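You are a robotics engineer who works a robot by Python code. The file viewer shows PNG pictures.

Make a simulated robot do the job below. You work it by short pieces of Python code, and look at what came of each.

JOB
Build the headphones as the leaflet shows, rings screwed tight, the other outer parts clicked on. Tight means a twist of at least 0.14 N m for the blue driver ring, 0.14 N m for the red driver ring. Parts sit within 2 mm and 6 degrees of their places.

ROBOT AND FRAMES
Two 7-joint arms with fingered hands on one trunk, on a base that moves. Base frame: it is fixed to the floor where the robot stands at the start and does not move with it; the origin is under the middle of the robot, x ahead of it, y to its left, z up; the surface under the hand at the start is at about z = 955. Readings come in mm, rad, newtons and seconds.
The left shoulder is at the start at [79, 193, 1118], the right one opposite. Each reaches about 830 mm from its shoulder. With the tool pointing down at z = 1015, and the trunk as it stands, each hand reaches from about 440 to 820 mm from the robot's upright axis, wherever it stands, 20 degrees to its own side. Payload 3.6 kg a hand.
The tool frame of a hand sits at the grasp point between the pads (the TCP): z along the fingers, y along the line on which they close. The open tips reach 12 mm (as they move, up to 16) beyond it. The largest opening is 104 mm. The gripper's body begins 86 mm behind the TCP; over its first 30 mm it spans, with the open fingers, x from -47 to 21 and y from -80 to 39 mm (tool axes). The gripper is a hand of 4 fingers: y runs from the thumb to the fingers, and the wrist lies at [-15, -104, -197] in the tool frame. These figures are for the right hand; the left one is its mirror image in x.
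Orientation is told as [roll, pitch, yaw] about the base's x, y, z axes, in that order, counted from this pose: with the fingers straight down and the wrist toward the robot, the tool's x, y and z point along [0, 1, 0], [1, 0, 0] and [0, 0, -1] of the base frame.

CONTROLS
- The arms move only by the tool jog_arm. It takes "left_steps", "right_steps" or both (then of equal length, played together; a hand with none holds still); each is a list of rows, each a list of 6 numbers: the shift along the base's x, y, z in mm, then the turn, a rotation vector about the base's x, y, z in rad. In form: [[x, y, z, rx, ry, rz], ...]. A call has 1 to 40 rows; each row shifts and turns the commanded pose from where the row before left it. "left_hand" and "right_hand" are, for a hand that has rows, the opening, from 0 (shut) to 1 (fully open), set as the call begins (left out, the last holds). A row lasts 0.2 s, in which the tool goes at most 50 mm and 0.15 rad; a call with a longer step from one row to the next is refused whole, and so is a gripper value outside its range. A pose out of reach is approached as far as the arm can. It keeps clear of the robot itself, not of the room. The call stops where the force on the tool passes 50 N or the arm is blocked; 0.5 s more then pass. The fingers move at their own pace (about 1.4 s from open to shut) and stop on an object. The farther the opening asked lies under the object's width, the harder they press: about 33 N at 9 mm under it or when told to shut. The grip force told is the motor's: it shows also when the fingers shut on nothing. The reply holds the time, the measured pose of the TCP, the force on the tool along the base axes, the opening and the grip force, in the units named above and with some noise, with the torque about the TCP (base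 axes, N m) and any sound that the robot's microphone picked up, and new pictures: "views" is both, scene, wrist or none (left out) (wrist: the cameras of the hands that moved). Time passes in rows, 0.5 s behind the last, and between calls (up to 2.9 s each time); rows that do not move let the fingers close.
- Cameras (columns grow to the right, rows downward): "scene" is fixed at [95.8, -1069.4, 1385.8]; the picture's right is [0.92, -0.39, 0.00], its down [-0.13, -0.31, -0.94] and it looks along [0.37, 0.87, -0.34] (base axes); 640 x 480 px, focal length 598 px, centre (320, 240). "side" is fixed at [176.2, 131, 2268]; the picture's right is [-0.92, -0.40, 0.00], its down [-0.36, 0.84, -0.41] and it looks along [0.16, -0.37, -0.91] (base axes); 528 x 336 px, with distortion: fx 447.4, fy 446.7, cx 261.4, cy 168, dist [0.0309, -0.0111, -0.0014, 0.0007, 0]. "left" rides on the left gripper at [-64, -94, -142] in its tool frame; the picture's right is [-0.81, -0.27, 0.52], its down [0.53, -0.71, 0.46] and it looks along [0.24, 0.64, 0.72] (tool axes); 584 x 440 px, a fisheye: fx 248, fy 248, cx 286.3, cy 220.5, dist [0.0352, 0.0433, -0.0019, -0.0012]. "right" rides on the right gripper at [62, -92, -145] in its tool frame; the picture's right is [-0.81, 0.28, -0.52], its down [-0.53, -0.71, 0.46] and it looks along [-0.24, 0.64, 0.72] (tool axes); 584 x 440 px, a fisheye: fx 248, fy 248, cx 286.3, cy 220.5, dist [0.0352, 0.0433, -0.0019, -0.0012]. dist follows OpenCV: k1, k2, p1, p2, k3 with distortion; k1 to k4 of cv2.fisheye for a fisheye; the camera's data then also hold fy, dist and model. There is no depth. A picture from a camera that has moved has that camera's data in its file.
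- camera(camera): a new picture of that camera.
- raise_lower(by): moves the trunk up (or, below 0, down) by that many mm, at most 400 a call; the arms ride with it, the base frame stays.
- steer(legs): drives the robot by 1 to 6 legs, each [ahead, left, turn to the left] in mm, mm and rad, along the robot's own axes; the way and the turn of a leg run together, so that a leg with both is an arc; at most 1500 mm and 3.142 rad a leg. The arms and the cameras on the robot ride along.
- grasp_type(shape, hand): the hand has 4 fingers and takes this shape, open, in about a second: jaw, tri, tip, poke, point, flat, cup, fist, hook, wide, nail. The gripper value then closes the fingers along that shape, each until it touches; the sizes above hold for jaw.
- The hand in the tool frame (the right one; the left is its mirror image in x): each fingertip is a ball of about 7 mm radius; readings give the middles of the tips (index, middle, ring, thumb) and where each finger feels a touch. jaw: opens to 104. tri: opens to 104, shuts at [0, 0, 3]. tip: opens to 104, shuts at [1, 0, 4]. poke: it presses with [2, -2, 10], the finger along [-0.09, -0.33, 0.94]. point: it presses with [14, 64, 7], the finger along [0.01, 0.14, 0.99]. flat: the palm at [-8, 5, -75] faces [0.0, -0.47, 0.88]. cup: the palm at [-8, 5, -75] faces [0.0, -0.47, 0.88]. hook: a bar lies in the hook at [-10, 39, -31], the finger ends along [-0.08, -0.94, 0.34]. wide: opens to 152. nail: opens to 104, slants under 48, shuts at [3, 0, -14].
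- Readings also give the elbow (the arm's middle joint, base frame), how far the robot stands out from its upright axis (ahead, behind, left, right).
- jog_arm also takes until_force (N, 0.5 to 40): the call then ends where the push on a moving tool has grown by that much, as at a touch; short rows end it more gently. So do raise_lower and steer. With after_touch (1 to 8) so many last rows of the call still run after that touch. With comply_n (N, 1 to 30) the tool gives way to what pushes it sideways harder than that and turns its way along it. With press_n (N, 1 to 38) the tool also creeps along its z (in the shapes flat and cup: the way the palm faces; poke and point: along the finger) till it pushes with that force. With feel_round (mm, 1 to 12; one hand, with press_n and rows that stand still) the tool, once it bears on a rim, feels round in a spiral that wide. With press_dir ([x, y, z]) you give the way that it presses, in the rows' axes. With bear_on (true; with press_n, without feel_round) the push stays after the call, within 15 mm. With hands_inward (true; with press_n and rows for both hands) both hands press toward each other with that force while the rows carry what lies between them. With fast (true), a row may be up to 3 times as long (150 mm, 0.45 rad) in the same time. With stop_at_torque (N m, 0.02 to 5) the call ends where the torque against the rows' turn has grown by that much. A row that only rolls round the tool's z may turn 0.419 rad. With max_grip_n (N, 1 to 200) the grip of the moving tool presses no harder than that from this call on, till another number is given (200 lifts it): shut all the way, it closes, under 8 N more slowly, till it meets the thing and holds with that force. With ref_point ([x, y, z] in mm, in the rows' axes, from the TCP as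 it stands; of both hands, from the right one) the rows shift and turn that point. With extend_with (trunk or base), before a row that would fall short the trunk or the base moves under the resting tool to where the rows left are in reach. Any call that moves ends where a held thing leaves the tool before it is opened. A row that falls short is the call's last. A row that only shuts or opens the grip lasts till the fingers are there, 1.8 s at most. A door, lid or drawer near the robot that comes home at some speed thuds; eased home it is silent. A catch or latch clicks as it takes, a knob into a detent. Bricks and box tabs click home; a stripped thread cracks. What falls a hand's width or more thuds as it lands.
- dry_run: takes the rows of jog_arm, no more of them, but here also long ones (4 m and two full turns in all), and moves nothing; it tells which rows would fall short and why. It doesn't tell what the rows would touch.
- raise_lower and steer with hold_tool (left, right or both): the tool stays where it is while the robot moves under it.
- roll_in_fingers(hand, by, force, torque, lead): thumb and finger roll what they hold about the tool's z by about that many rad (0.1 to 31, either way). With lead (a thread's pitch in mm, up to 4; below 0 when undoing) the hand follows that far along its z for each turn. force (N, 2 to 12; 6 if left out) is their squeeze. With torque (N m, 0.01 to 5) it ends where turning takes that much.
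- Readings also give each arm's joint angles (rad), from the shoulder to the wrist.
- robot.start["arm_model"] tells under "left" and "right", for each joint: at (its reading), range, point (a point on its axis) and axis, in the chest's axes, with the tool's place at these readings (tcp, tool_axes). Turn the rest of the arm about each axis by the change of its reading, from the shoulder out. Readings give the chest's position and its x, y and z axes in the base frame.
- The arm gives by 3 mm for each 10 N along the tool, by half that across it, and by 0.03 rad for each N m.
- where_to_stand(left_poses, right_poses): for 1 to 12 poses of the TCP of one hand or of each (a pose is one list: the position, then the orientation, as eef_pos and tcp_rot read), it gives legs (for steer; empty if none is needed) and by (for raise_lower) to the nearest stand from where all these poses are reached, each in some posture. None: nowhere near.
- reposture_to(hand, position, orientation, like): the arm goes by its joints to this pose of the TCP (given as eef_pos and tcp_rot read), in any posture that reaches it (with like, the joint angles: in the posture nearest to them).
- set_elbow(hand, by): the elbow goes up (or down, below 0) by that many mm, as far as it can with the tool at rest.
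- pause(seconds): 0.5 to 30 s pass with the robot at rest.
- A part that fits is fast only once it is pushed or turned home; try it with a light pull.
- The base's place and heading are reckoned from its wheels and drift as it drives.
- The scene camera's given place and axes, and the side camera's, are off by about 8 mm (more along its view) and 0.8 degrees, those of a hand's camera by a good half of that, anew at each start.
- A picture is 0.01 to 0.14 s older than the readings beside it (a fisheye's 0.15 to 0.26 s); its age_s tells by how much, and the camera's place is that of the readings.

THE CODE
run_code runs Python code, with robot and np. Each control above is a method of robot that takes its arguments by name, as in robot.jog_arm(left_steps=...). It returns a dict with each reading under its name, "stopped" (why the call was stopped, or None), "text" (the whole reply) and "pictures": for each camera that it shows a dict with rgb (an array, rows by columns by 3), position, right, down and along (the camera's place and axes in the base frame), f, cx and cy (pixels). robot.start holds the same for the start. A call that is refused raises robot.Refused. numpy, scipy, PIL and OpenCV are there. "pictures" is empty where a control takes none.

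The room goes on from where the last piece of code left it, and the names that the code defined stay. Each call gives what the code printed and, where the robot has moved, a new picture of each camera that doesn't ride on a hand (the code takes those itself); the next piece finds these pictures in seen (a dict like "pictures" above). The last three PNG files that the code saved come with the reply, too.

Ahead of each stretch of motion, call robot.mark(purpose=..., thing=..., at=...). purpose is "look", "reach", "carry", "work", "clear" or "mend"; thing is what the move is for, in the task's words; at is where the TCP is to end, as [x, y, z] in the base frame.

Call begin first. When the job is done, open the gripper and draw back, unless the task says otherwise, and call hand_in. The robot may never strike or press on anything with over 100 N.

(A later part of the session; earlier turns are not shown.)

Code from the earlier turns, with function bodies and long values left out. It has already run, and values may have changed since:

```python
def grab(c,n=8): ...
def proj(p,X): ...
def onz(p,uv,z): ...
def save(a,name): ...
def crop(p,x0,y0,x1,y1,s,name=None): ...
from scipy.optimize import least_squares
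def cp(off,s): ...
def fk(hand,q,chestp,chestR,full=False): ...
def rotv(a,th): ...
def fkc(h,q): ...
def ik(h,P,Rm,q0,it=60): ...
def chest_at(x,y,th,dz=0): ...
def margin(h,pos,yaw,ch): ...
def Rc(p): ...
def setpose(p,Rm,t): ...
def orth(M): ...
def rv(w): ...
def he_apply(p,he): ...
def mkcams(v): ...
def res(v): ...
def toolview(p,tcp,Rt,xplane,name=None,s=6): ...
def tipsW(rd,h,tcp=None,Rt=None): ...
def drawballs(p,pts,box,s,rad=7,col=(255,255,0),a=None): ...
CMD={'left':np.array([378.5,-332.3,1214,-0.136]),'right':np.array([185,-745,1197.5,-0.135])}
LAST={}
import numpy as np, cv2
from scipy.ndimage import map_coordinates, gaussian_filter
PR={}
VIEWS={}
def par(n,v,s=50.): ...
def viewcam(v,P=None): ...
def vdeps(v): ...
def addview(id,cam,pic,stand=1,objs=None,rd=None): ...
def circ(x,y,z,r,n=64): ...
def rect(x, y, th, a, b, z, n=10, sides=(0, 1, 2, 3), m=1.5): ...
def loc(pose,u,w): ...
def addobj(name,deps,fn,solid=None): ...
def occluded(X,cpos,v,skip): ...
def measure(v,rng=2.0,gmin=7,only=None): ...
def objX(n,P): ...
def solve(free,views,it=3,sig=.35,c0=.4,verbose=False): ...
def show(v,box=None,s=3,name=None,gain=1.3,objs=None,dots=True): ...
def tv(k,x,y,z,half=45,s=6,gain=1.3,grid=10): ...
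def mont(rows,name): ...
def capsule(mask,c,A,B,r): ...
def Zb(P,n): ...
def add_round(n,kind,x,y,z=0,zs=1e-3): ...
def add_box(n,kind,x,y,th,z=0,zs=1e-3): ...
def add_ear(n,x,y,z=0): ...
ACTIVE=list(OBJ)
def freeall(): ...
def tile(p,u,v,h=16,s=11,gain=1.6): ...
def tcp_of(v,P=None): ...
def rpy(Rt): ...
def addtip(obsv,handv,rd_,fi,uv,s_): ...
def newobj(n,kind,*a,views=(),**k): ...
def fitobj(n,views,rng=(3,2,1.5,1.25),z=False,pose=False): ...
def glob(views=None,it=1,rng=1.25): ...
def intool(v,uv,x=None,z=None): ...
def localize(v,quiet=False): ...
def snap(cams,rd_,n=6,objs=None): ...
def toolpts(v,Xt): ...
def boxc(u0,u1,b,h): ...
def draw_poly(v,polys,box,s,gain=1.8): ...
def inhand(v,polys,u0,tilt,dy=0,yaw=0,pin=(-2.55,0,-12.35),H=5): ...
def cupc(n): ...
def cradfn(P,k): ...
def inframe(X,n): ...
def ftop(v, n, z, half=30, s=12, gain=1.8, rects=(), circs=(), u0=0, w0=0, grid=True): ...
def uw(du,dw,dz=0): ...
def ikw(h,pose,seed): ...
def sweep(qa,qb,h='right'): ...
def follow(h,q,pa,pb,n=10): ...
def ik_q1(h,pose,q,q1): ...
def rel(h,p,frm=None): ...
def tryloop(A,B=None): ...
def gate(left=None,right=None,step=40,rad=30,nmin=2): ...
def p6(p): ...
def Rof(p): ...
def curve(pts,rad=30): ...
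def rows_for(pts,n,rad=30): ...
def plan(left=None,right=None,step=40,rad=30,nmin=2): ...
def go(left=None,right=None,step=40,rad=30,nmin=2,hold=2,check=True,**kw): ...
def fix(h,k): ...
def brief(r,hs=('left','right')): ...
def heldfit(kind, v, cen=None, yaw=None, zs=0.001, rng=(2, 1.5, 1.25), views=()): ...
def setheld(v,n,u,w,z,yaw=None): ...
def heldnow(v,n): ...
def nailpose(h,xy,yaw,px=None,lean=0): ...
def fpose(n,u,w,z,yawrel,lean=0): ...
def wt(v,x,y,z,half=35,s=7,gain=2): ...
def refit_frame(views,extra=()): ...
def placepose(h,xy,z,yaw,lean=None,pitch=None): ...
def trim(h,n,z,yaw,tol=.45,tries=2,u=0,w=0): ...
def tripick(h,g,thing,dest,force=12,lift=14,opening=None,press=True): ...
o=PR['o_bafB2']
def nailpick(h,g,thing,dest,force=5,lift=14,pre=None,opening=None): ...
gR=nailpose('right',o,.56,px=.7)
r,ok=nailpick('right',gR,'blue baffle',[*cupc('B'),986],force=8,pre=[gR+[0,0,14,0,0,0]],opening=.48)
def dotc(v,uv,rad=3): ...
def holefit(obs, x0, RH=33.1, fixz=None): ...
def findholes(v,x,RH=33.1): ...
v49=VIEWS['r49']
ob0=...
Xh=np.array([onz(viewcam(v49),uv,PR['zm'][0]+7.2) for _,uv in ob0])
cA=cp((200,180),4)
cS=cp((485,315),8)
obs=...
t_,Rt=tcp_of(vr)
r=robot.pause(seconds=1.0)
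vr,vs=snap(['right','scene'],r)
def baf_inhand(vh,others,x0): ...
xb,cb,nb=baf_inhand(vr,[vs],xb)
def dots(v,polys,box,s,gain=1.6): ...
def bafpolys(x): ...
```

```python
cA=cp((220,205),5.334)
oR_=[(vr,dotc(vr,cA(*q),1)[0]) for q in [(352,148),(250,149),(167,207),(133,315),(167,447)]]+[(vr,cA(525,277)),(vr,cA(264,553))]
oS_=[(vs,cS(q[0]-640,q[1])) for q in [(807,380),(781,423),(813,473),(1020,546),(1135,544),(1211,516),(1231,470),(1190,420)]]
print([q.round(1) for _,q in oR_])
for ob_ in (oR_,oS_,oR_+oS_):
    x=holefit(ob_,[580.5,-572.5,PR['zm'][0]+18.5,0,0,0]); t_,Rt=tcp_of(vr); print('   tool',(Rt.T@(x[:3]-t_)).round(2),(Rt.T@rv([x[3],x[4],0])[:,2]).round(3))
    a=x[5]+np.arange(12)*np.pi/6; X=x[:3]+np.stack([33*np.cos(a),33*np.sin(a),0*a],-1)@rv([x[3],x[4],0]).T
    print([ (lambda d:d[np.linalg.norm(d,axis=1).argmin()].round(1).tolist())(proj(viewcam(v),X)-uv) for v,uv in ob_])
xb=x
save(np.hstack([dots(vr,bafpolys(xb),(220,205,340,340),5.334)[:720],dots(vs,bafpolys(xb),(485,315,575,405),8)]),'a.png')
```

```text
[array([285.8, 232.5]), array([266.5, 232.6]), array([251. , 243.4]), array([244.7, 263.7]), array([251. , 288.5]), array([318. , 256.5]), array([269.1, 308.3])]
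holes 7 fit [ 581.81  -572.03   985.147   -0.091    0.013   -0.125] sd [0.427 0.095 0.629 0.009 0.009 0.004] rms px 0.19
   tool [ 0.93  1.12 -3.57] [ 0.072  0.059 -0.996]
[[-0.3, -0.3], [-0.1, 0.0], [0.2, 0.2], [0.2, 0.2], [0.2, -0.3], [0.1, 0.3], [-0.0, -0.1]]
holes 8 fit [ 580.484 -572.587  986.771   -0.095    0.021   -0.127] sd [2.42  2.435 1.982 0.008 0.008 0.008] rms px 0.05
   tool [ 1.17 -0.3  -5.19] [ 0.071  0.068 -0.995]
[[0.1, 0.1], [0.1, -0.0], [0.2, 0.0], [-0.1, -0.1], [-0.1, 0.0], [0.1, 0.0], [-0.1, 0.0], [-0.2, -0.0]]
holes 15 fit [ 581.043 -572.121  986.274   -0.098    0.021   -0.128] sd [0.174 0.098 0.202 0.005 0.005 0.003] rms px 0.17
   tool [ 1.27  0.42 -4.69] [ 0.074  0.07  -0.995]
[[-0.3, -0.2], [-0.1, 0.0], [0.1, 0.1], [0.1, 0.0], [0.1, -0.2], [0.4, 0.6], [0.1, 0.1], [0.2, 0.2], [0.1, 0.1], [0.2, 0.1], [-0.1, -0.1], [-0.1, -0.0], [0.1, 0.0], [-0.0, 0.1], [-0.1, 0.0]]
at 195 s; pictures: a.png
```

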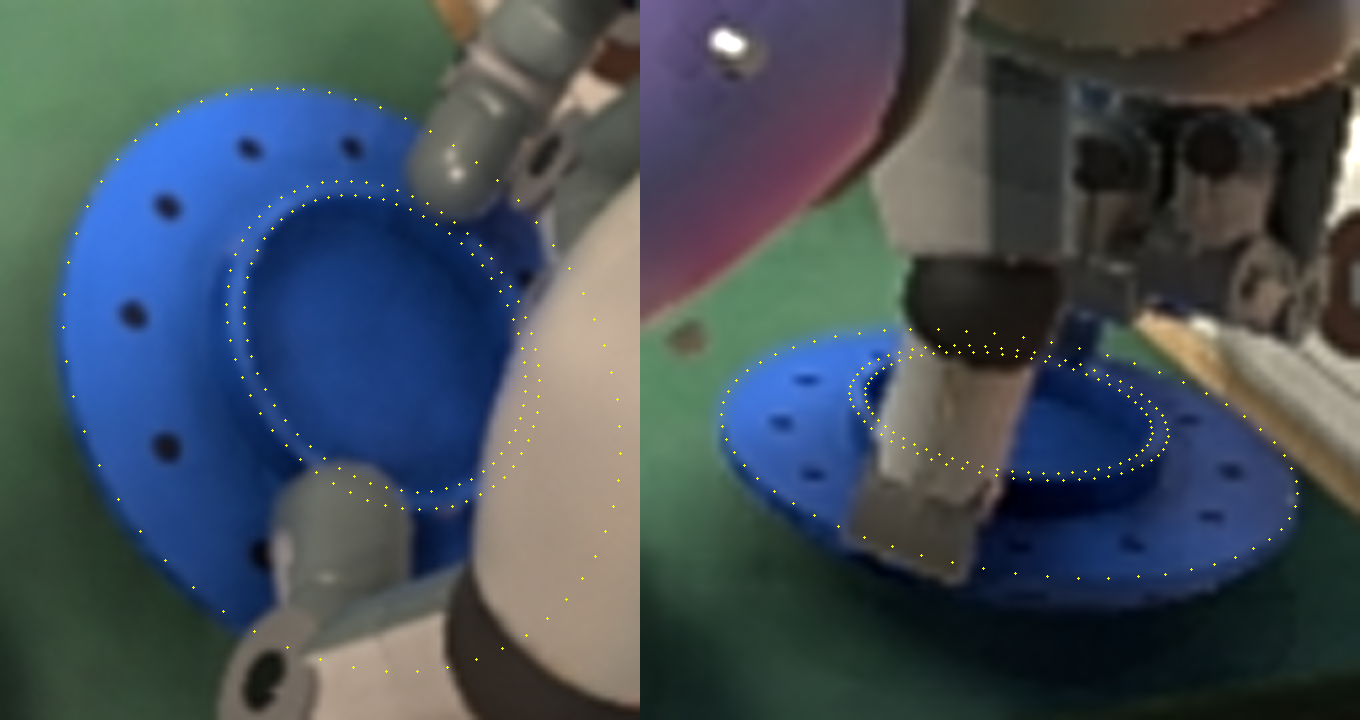

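```python
import inspect
print(fix('right',vr))
print(LAST['r']['text'])
```

```text
[ 581.353 -573.41   981.58     0.56     0.       0.   ]
clock: 190.7
left_eef_pos: [653.7, -143.0, 996.3]
left_tcp_rot: [0.004, 0.001, -0.603]
left_wrist_force: [0.1, 1.2, 0.4]
left_moment: [-0.01, 0.0, -0.02]
left_width: 98.3
left_gripper_force: 0.0
left_shape: tri
left_fingertips: [[-9.2, 56.7, 2.7], [9.3, 59.5, 4.1], [24.9, -6.9, -55.8], [-0.2, -59.3, 1.9]]
left_joint angles: [2.042, 0.534, -1.052, 0.908, 1.312, -1.26, -0.171]
left_elbow: [313.7, 18.4, 1113.9]
right_eef_pos: [581.4, -572.6, 971.7]
right_tcp_rot: [0.003, 0.001, 0.56]
right_wrist_force: [0.0, -0.6, 0.2]
right_moment: [0.02, -0.01, 0.02]
right_width: 49.6
right_gripper_force: 0.2
right_shape: nail
right_fingertips: [[1.1, 32.1, -12.9], [-9.1, -2.2, -46.5], [-24.9, -6.7, -54.2], [1.2, -32.2, -13.7]]
right_joint angles: [2.053, 0.569, -1.178, 0.852, 1.576, -1.216, -0.475]
right_elbow: [218.3, -642.8, 1110.7]
right joints allow a turn about the tool's z of: [1.92, -0.175]
trunk travel left (down, up): [-352.0, 184.0]
robot x, y, heading: [-87.4, -262.6, -0.142]
stands out: [795.0, 273.0, 401.0, 414.0]
chest position: [-29.1, -267.9, 1130.7]
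chest axes: [[0.8448, -0.1161, -0.5223], [0.1362, 0.9907, 0.0001], [0.5174, -0.0712, 0.8528]]
at 195 s; pictures: none, as the robot has not moved
```

```python
ps=grab('scene',4); pd=grab('side',4); pr_=grab('right',4)
print(type(ps), ps.keys() if isinstance(ps,dict) else None)
save(crop(ps,100,150,640,400,2),'a_scene.png') if False else None
crop(ps,100,140,640,400,2,'a_scene.png'); crop(pd,0,0,528,336,2,'a_side.png'); crop(pr_,0,0,584,440,2,'a_right.png')
```

```text
<class 'dict'> dict_keys(['position', 'right', 'down', 'along', 'f', 'cx', 'cy', 'age_s', 'rgb'])
at 195 s; pictures: a_scene.png, a_side.png, a_right.png
```

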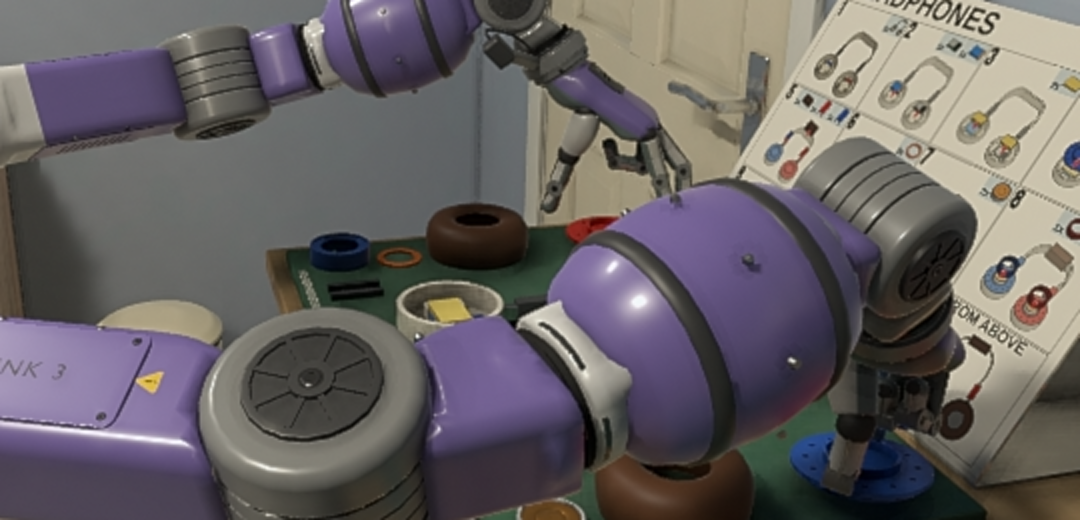

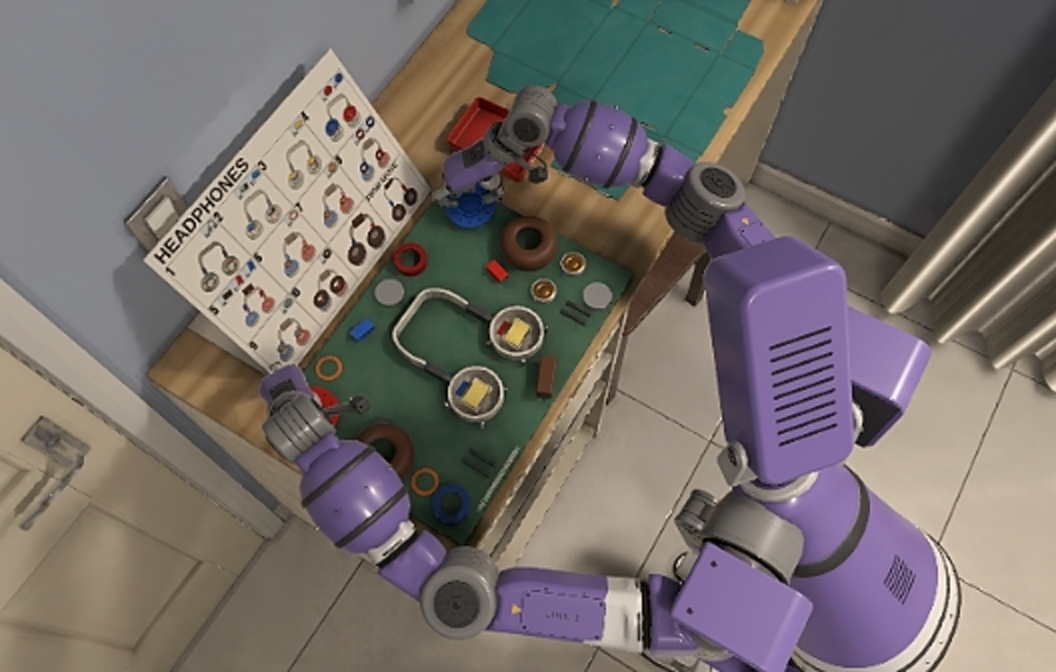

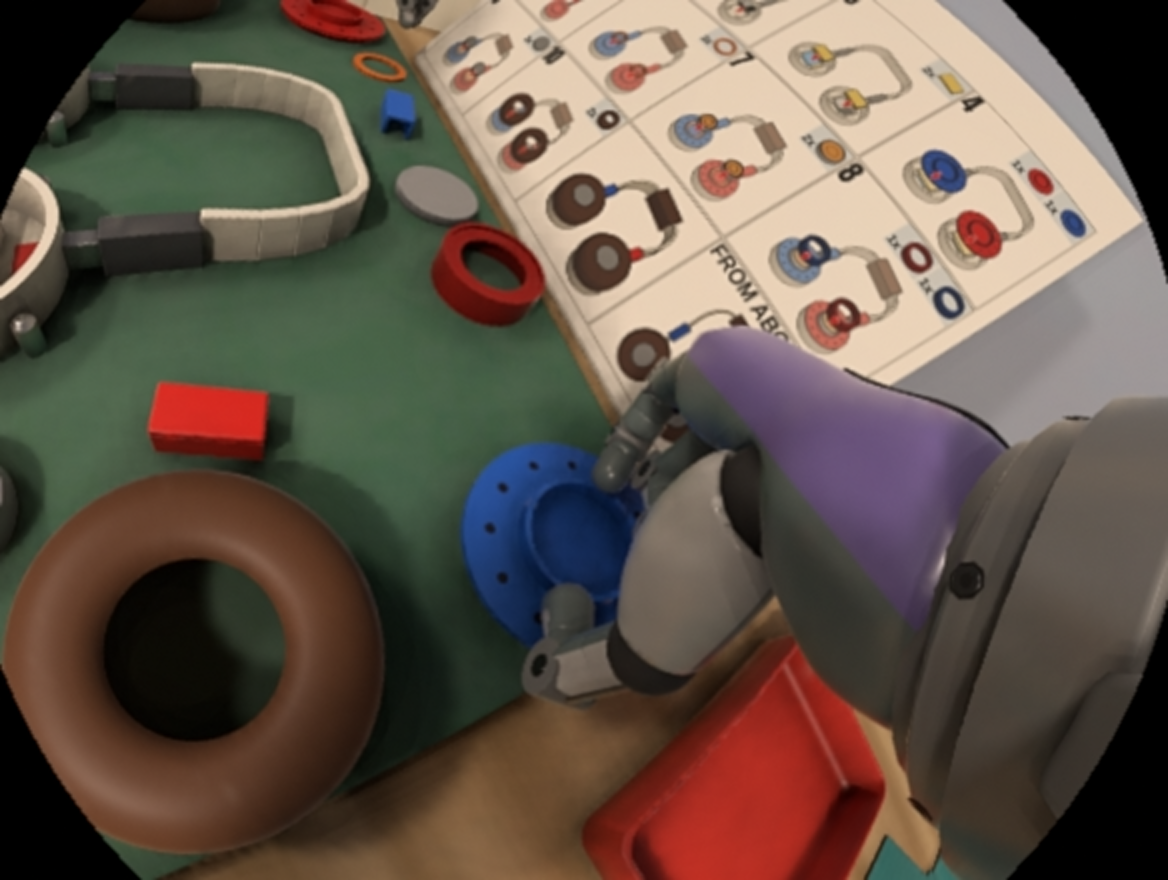

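```python
def levelpose(cen,nrm,X,yaw):
    f=lambda a:(Rof(p6([0,0,0,yaw,a[0],a[1]]))@nrm)[:2]
    a=least_squares(f,[0,0]).x; g=p6([0,0,0,yaw,a[0],a[1]]); g[:3]=np.array(X)-Rof(g)@cen; return g
cB=np.array([1.27,.42,-4.69]); nB=np.array([.074,.070,-.995]); nB/=np.linalg.norm(nB)
zm=PR['zm'][0]
g=levelpose(cB,nB,np.r_[cupc('B'),zm+37],0.56); print(g)
w1=CMD['right']+[-3,12,22,0,0,0]; w1[4:]=g[4:]*.15
w2=CMD['right']+[-22,70,42,0,0,0]; w2[4:]=g[4:]*.45
w3=g+[22,-48,16,0,0,0]
print(gate(right=[w1,w2,w3,g],step=28))
robot.mark(purpose="carry",thing="blue baffle",at=[float(x) for x in g[:3]])
r=go(right=[w1,w2,w3,g],step=28,hold=2)
robot.mark(purpose="reach",thing="red baffle",at=[650.2,-144.2,968.])
r=robot.grasp_type(shape='nail',hand='left'); LAST['r']=r; brief(r)
vr,vl,vs=snap(['right','left','scene'],r)
print(tcp_of(vr)[0],rpy(tcp_of(vr)[1]))
crop(vr['pic'],0,0,584,440,2,'a_right.png'); crop(vl['pic'],0,0,584,440,2,'a_left.png')
```

```text
[ 431.587 -270.09   999.53     0.56     0.074   -0.07 ]
True
t 198.8 
  right [430.0, -269.1, 1000.7] [0.077, -0.066, 0.567] F [0.12, -0.27, -0.6] M [0.0, 0.02, 0.01] w 41.7 g 7.9 tips [1.3, 27.8, -13.5] [1.4, -27.6, -15.7] touch [[-1.8, 24.3, -8.0], None, None, [-2.2, -23.1, -8.6]]
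t 199.7 
  left [653.7, -142.9, 996.3] [0.004, 0.001, -0.603] F [0.4, -0.6, 0.0] M [-0.02, 0.01, -0.01] w 99.1 g 0.0 tips [0.0, 59.1, 1.9] [-0.2, -59.3, 1.9] touch None
  right [430.0, -269.4, 1000.6] [0.079, -0.066, 0.567] F [0.1, 0.7, -0.7] M [0.0, -0.01, 0.04] w 41.7 g 8.3 tips [1.3, 27.8, -13.5] [1.4, -27.6, -15.7] touch [[-1.8, 24.1, -8.3], None, None, [-1.5, -23.8, -8.3]]
r52 tcp [ 430.46 -269.58  999.41] [ 0.079 -0.066  0.566] n 719 med 0.15 corr [ 0.8  1.1 -1. ] sd [0.05 0.06 0.05]
l52 tcp [ 650.95 -142.93  997.18] [ 0.003 -0.001 -0.601] n 667 med 0.19 corr [-1.1  0.5 -0.4] sd [0.09 0.06 0.14]
[ 430.457 -269.579  999.412] [ 0.079 -0.066  0.566]
at 200 s; pictures: scene, side, a_right.png, a_left.png
```

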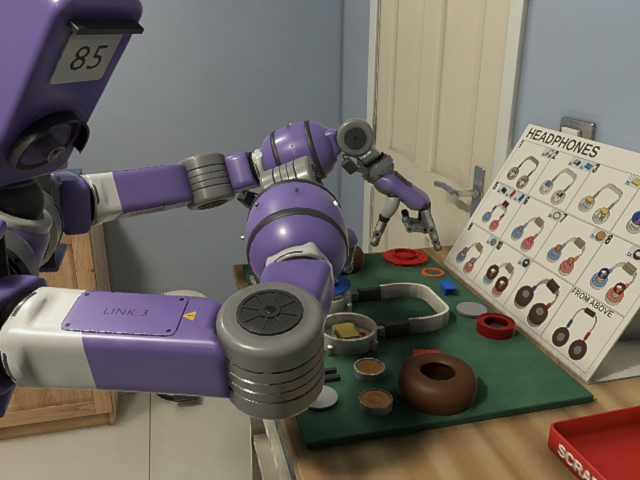

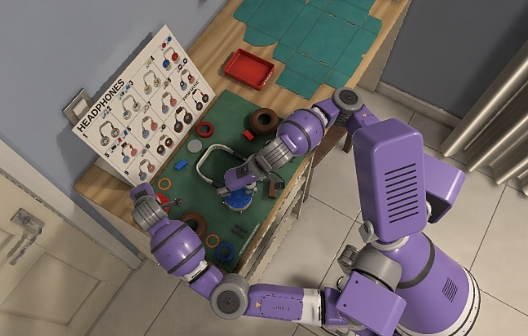

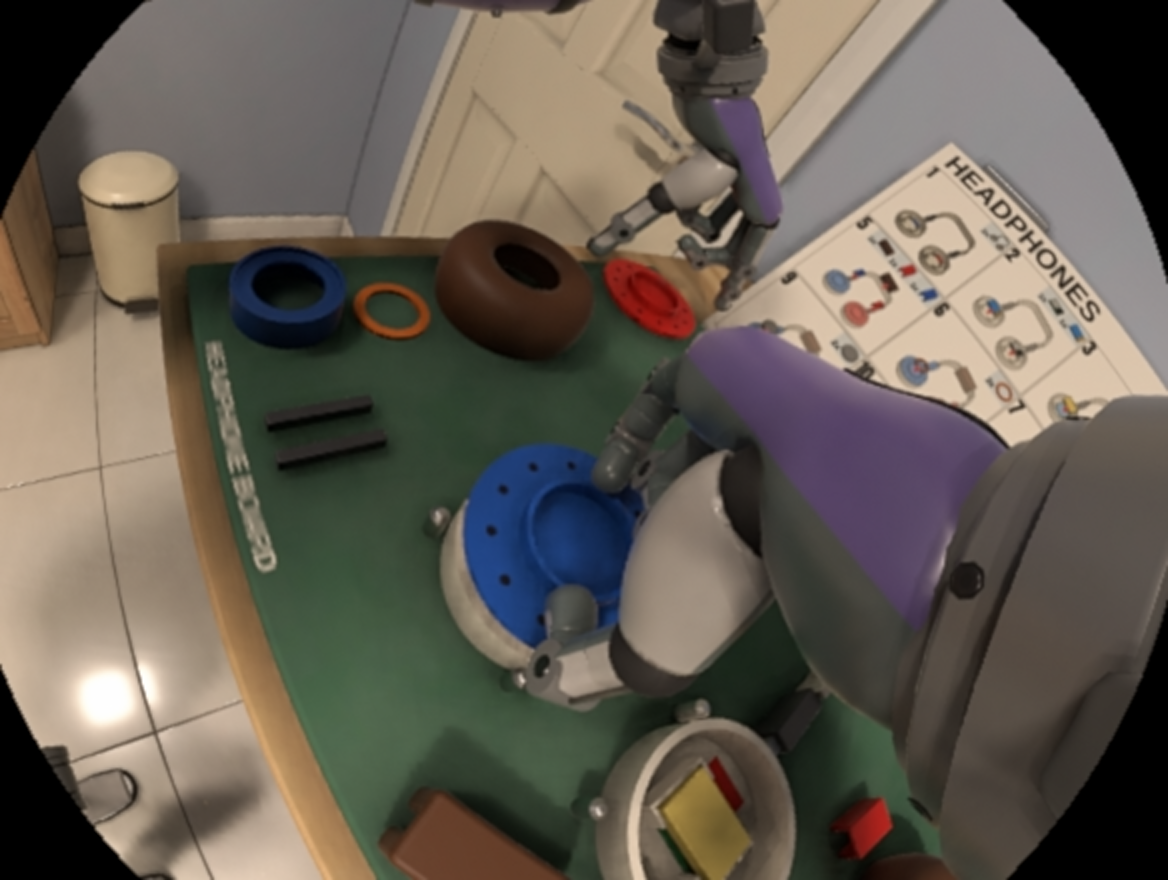

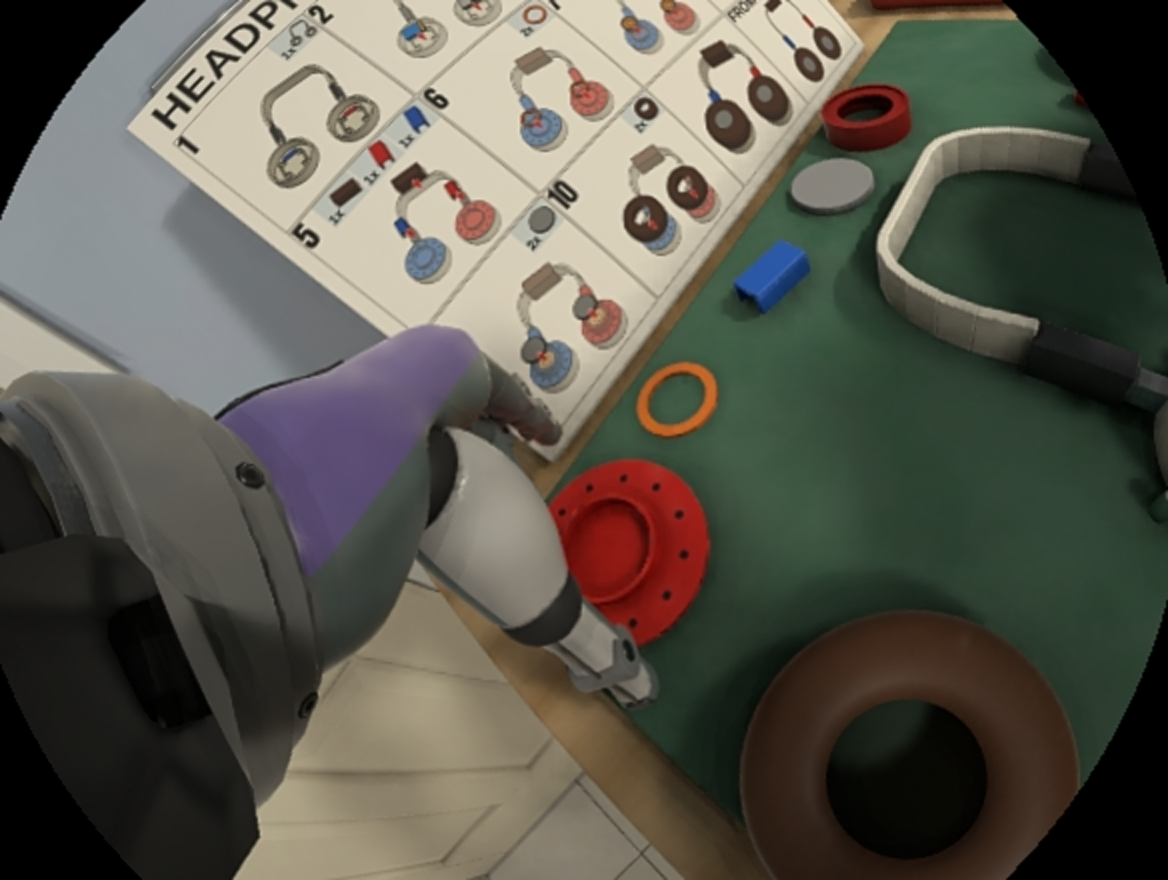

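```python
refit_frame([vr,vl,vs])
t_,Rt=tcp_of(vr); n0=Rt@nB
x0=np.r_[t_+Rt@cB,-n0[1],n0[0],xb[5]]; print(x0,cupc('B'))
x,c_,n_=baf_inhand(vr,[],x0)
print('uw',inframe(x,'B'),'z',x[2]-zm)
vd,=snap(['side'],r)
rim=[circ(*cupc('B'),zm+23.1,42.2,72)[0]]
save(np.hstack([dots(vr,bafpolys(x)+rim,(205,205,345,365),6),]),'a1.png')
save(dots(vd,bafpolys(x),(205,170,275,230),12),'a2.png')
save(dots(vs,bafpolys(x),(300,260,400,330),9),'a3.png')
```

```text
n 2223 median |r| 0.169
frame [ 422.992 -329.143   -0.135] moved [-0.071 -0.336 -0.   ] [0.071 0.105 0.001]
r52 [ 430.38 -269.88  999.52]
l52 [ 650.85 -142.91  997.38]
[ 429.992 -269.078 1004.315    0.003    0.007   -0.128] [ 431.1   -269.603]
holes 6 fit [ 430.883 -269.278 1003.482    0.003    0.001   -0.098] sd [0.603 0.183 0.825 0.009 0.01  0.003] rms px 0.14
holes 6 fit [ 430.895 -269.275 1003.466    0.003    0.001   -0.098] sd [0.601 0.182 0.824 0.009 0.01  0.003] rms px 0.14
centre in tool [ 0.55  1.02 -3.86] normal in tool [ 0.077  0.065 -0.995]
uw [-0.25  0.3 ] z 36.147721922604546
at 200 s; pictures: a1.png, a2.png, a3.png
```

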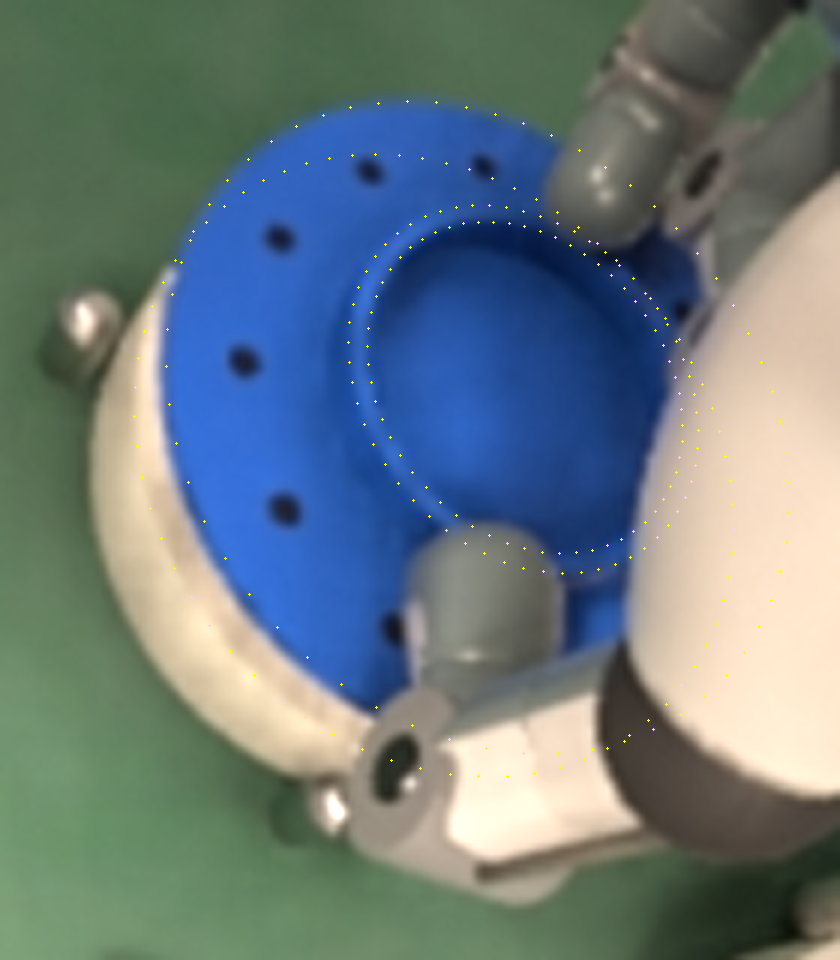

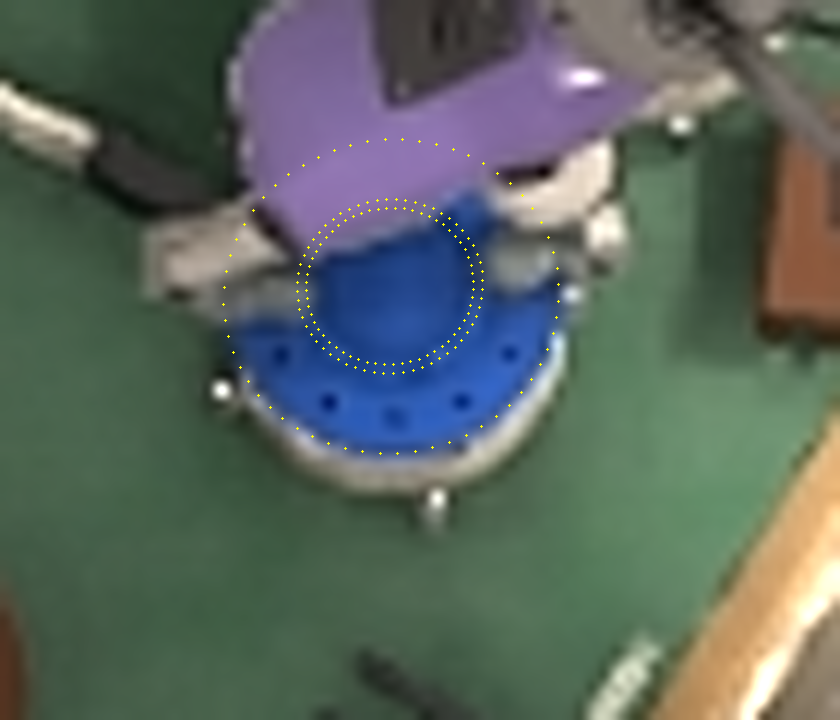

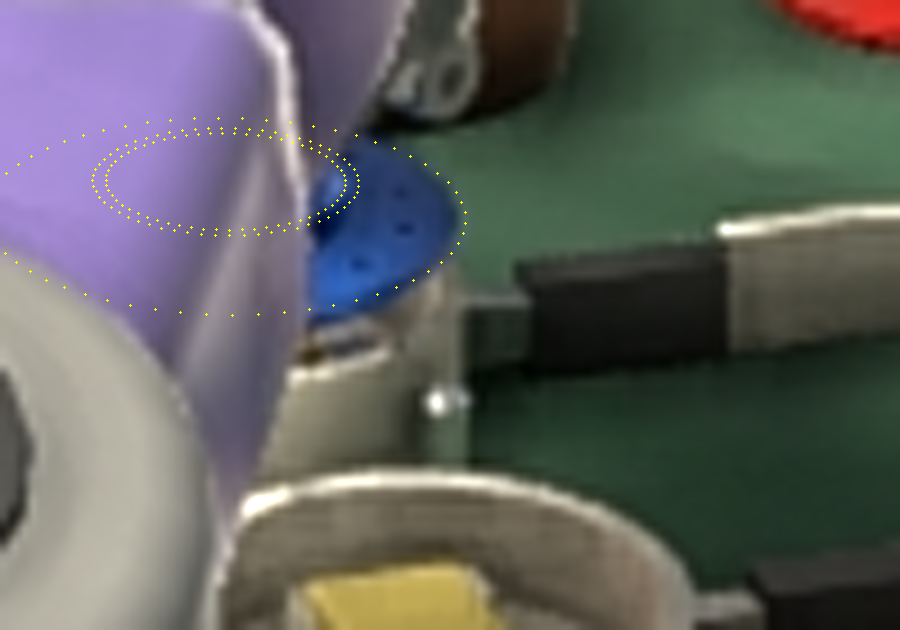

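```python
def px(box,s,p): return np.array(box[:2])+(np.array(p,float)+.5)/s-.5
obs=findholes(vr,x)
od=[(vd,dotc(vd,px((205,170),12,p),1)[0]) for p in [(281,355),(329,402),(395,418),(462,402),(510,353)]]
os_=[(vs,px((300,260),9,p)) for p in [(359,264),(404,227),(400,193)]]
print([o[1] for o in od])
x1=holefit(obs+os_,x); x2=holefit(obs+od+os_,x)
print(inframe(x1,'B'),inframe(x2,'B'))
# check how well the fixed cameras agree on the cup rims now
rims=[circ(*cupc(n),zm+23.1,R_,72)[0] for n in 'BR' for R_ in (42.2,37.9)]
save(dots(vs,rims+bafpolys(x2),(300,260,400,360),9),'a3.png')
save(dots(vd,rims+bafpolys(x2),(205,170,275,230),12),'a2.png')
```

```text
[array([226.317, 197.302]), array([231.524, 201.686]), array([236.75, 206.31]), array([241.929, 202.572]), array([247.119, 196.847])]
holes 9 fit [ 430.092 -269.514 1004.486    0.       0.014   -0.1  ] sd [0.368 0.142 0.431 0.007 0.008 0.003] rms px 0.17
holes 14 fit [ 430.427 -269.423 1004.138   -0.002    0.008   -0.1  ] sd [0.361 0.139 0.424 0.008 0.008 0.003] rms px 0.79
[-1.01 -0.05] [-0.69  0.09]
at 200 s; pictures: a3.png, a2.png
```

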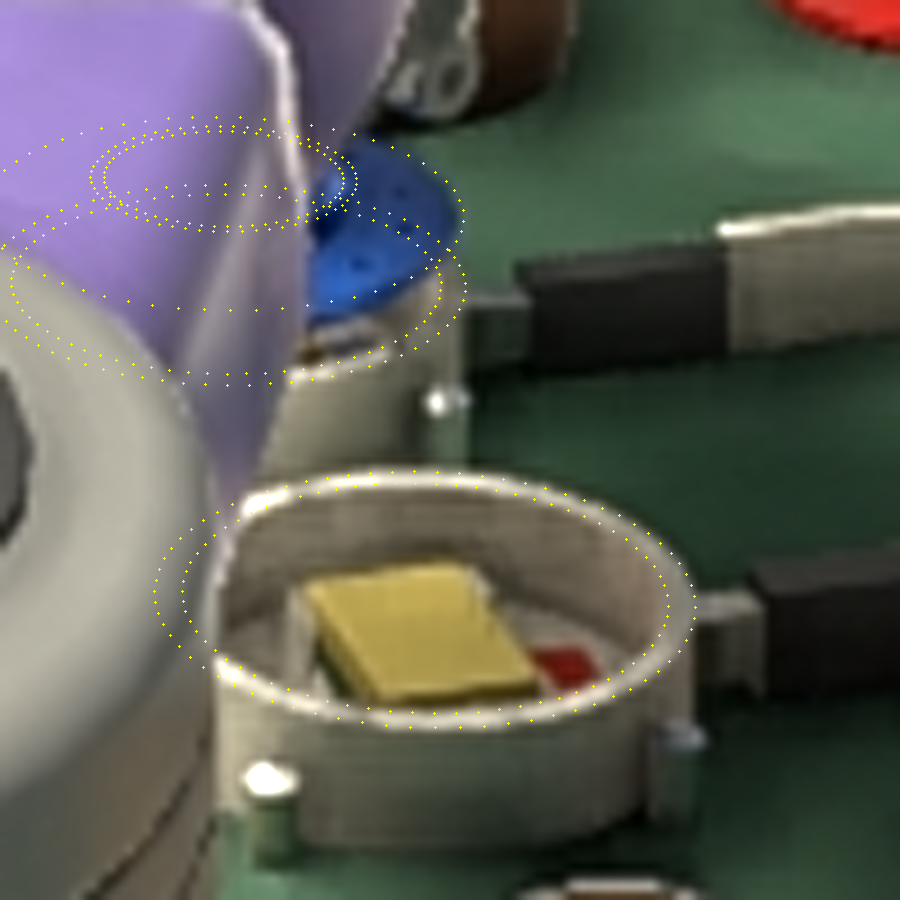

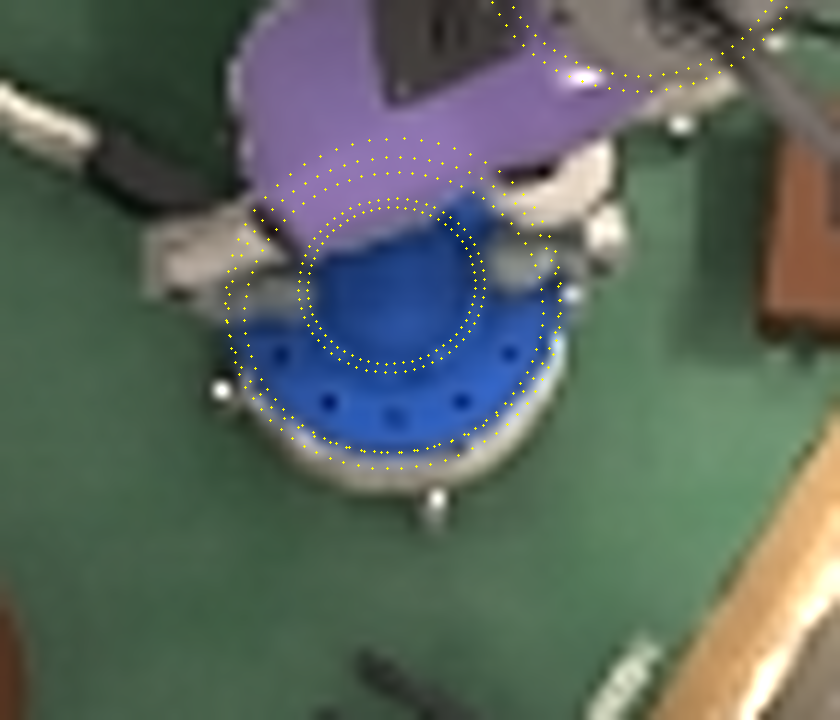

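```python
t_,Rt=tcp_of(vr); cB=Rt.T@(np.array([430.12,-269.45,1004.4])-t_); print(cB)
robot.mark(purpose="carry",thing="blue baffle",at=[431.4,-270.0,988.])
r=robot.jog_arm(right_steps=[[1.0,-.15,-4.5,0,0,0],[0]*6,[0]*6]); brief(r,['right'])
vr,=snap(['right'],r); t_,Rt=tcp_of(vr); X=t_+Rt@cB; print('uw',inframe(X,'B'),'z',X[2]-zm)
x=holefit(findholes(vr,np.r_[X,0,0,x1[5]]),np.r_[X,0,0,x1[5]],fixz=.05); print(inframe(x,'B'))
e=inframe(x,'B')
if abs(e).max()<.6:
    r=robot.jog_arm(right_steps=[[0,0,-1.5,0,0,0]]*6,until_force=3); brief(r,['right'])
    r=robot.pause(seconds=.5); brief(r,['right'])
    vr,vs=snap(['right','scene'],r); t_,Rt=tcp_of(vr); X=t_+Rt@cB; print('uw',inframe(X,'B'),'z',X[2]-zm)
    x=holefit(findholes(vr,np.r_[X,0,0,x1[5]]),np.r_[X,0,0,x1[5]],fixz=.5); print(inframe(x,'B'),x[2]-zm)
    save(dots(vs,rims+bafpolys(x),(300,260,400,360),9),'a3.png')
save(dots(vr,bafpolys(x)+rim,(205,205,345,365),6),'a1.png')
```

```text
[ 0.896  0.335 -4.812]
t 200.4 
  right [431.8, -269.0, 997.0] [0.079, -0.066, 0.567] F [-0.06, 0.08, -0.27] M [0.01, 0.01, 0.01] w 41.7 g 7.9 tips [1.3, 27.8, -13.5] [1.4, -27.6, -15.7] touch [[-2.0, 24.4, -8.0], None, None, [-2.2, -23.3, -9.6]]
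r54 tcp [ 431.76 -269.54  995.13] [ 0.08  -0.065  0.566] n 717 med 0.16 corr [ 1.8  1.1 -1.5] sd [0.05 0.05 0.04]
uw [0.34 0.55] z 32.68843246758286
holes 6 fit [ 431.638 -269.13  1000.005   -0.001    0.01    -0.098] sd [0.179 0.098 0.05  0.009 0.007 0.003] rms px 0.15
[0.47 0.54]
t 202.2 heard: snap | stopped in row 6 (right hand): the force on the tool changed by as much as was asked; the commanded pose now lies on the row's line, as far along as the tool got
  right [432.3, -269.6, 989.8] [0.079, -0.067, 0.567] F [-0.6, -0.5, -1.3] M [0.0, -0.03, -0.02] w 41.7 g 7.5 tips [1.3, 27.8, -13.5] [1.4, -27.6, -15.7] touch [[-2.0, 24.0, -8.6], None, None, [-1.4, -22.5, -8.7]]
t 202.8 
  right [432.3, -269.6, 989.9] [0.079, -0.067, 0.567] F [-0.34, -0.23, -1.4] M [0.0, -0.06, -0.06] w 41.7 g 8.4 tips [1.3, 27.8, -13.5] [1.4, -27.6, -15.7] touch [[-2.5, 24.3, -7.0], None, None, [-1.2, -21.6, -9.7]]
r55 tcp [ 431.73 -269.54  988.95] [ 0.081 -0.066  0.565] n 677 med 0.16 corr [-1.   0.8 -0.3] sd [0.06 0.05 0.05]
uw [0.3  0.54] z 26.50797806266587
holes 6 fit [ 431.753 -269.104  993.433    0.004   -0.002   -0.099] sd [0.465 0.171 0.604 0.011 0.011 0.004] rms px 0.21
[0.58 0.58] 26.114175911666734
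at 203 s; pictures: scene, side, a3.png, a1.png
```

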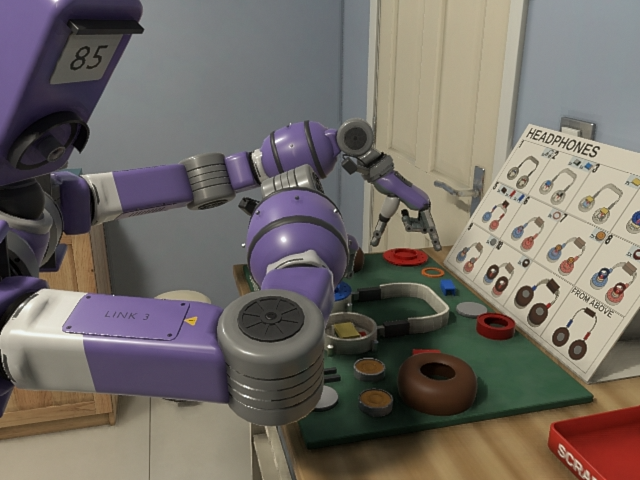

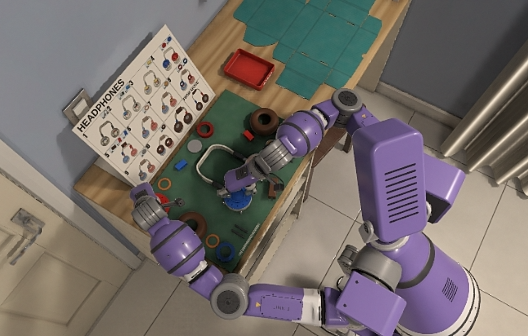

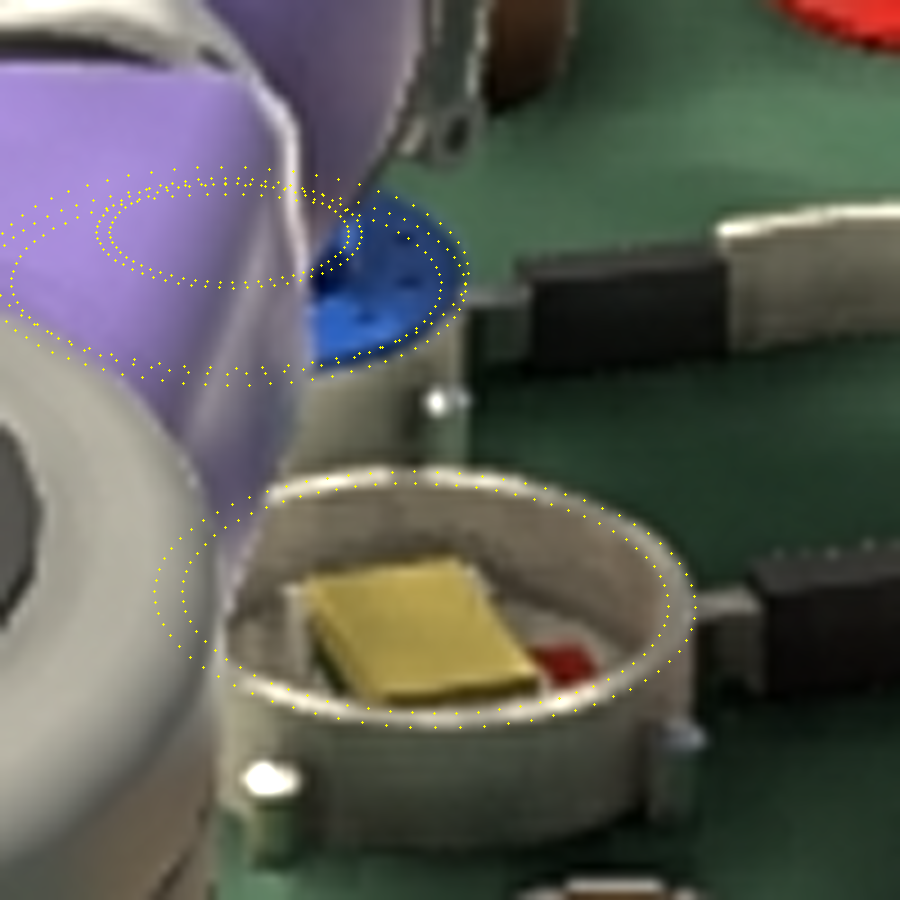

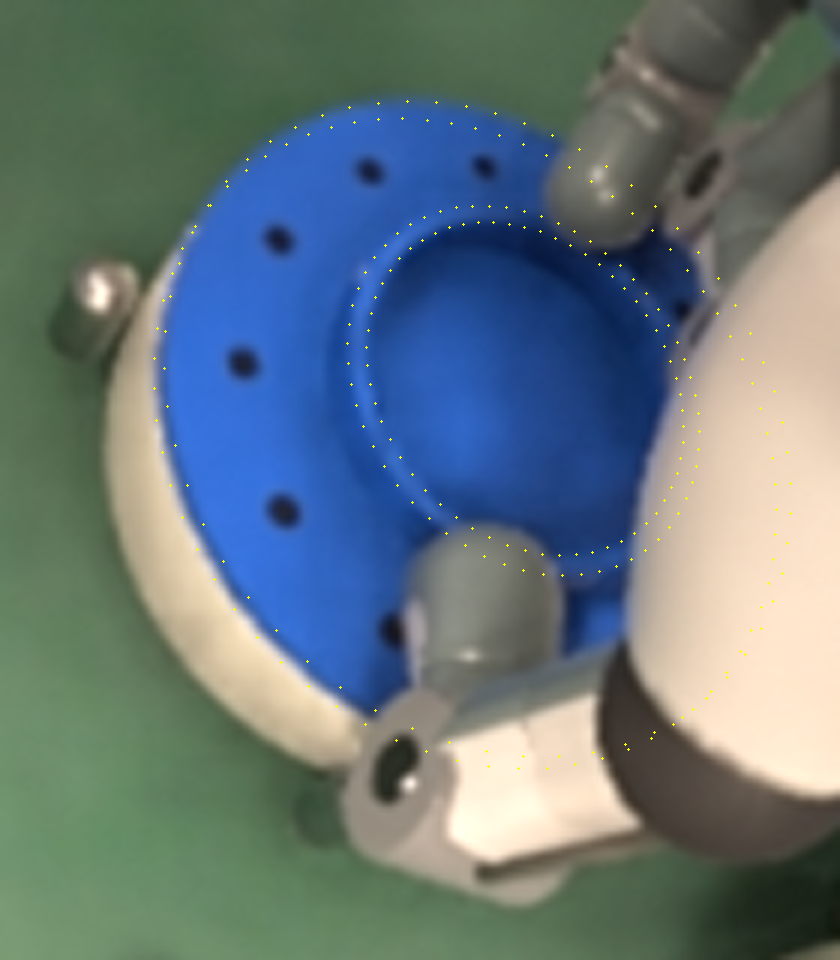

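```python
robot.mark(purpose="work",thing="blue baffle",at=[431.7,-269.5,987.5])
r=robot.jog_arm(right_steps=[[0]*6]*5,press_n=10,press_dir=[0,0,-1]); brief(r,['right'])
vr,=snap(['right'],r); t_,Rt=tcp_of(vr); X=t_+Rt@cB; print('uw',inframe(X,'B'),'z',X[2]-zm)
xp=holefit(findholes(vr,x),x,fixz=2); print(inframe(xp,'B'),xp[2]-zm)
save(dots(vr,bafpolys(x)+rim,(205,205,345,365),6),'a1.png')
```

```text
t 203.9 
  right [433.1, -268.6, 988.9] [0.079, -0.07, 0.566] F [-0.64, -0.99, 7.99] M [-0.08, 0.02, 0.01] w 41.9 g 8.4 tips [1.6, 28.6, -15.1] [1.4, -27.6, -15.7] touch [[-1.5, 24.8, -8.9], None, None, [-1.5, -24.7, -8.0]]
r56 tcp [ 431.93 -269.58  988.28] [ 0.079 -0.071  0.566] n 682 med 0.16 corr [-0.3  1.6 -0.3] sd [0.06 0.05 0.05]
uw [0.48 0.52] z 25.843252059112615
holes 6 fit [ 432.47  -268.906  992.386    0.013   -0.012   -0.098] sd [0.729 0.239 0.934 0.01  0.013 0.004] rms px 0.22
[1.26 0.88] 25.067840042095213
at 204 s; pictures: scene, side, a1.png
```

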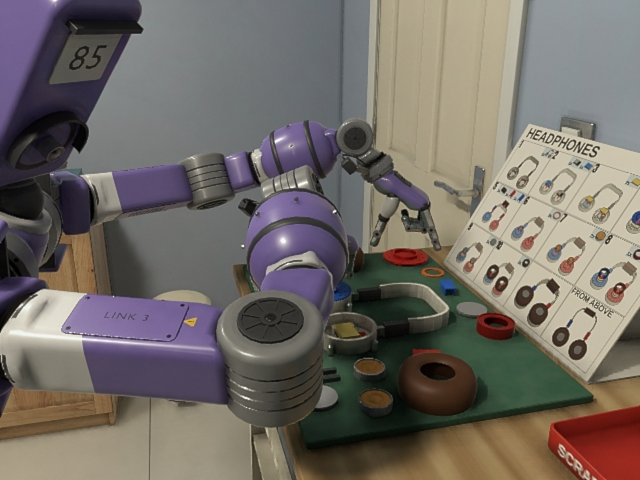

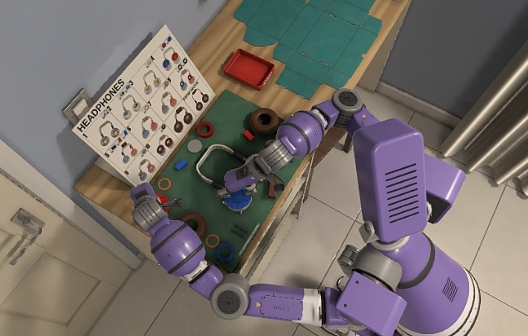

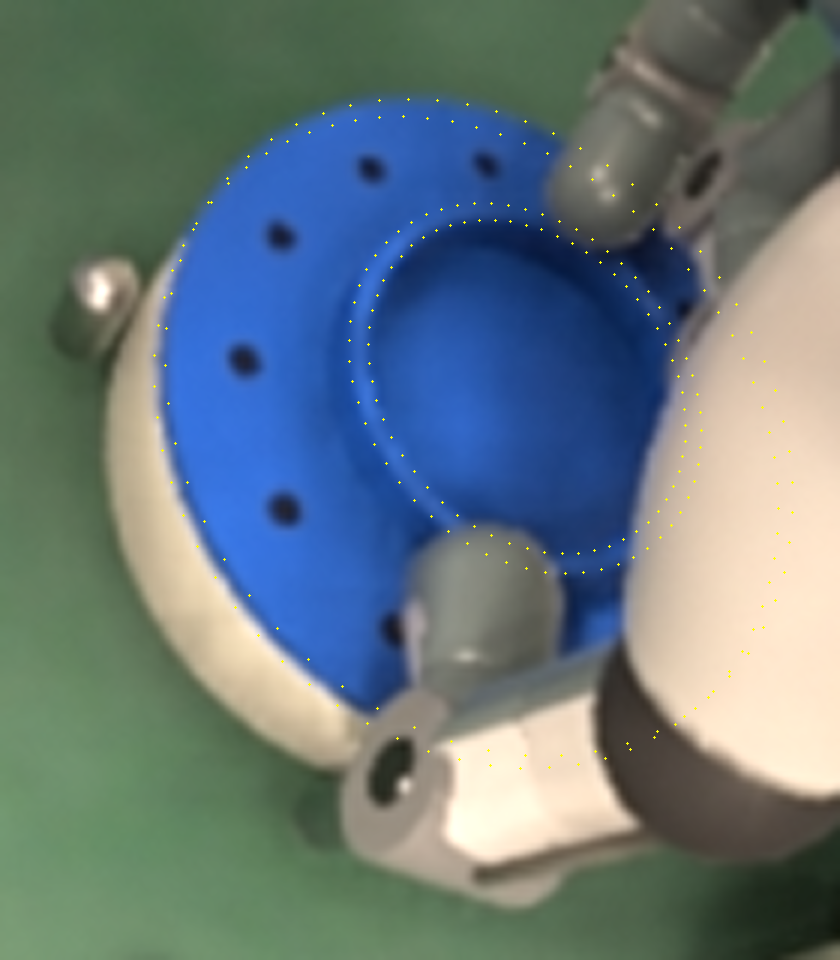

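```python
r=robot.jog_arm(right_steps=[[0,0,2,0,0,0],[0,0,2.2,0,0,0],[0]*6,[0]*6,[0]*6]); brief(r,['right'])
vr,vs=snap(['right','scene'],r); t_,Rt=tcp_of(vr); X=t_+Rt@cB; print('uw',inframe(X,'B'),'z',X[2]-zm)
save(dots(vr,bafpolys(x)+rim,(205,205,345,365),6),'a1.png'); save(dots(vs,rims+bafpolys(x),(300,260,400,360),9),'a3.png')
```

```text
t 205.0 
  right [432.9, -268.6, 989.4] [0.079, -0.069, 0.565] F [1.02, -1.47, 3.21] M [0.0, 0.02, 0.0] w 41.7 g 7.4 tips [1.0, 28.1, -14.0] [1.4, -27.6, -15.7] touch [[-1.4, 23.6, -8.8], None, None, [-2.1, -22.8, -9.2]]
r57 tcp [ 431.78 -269.57  988.69] [ 0.08  -0.067  0.565] n 669 med 0.16 corr [-1.2  0.3  1.5] sd [0.06 0.05 0.05]
uw [0.35 0.52] z 26.254559806107068
at 205 s; pictures: scene, side, a1.png, a3.png
```

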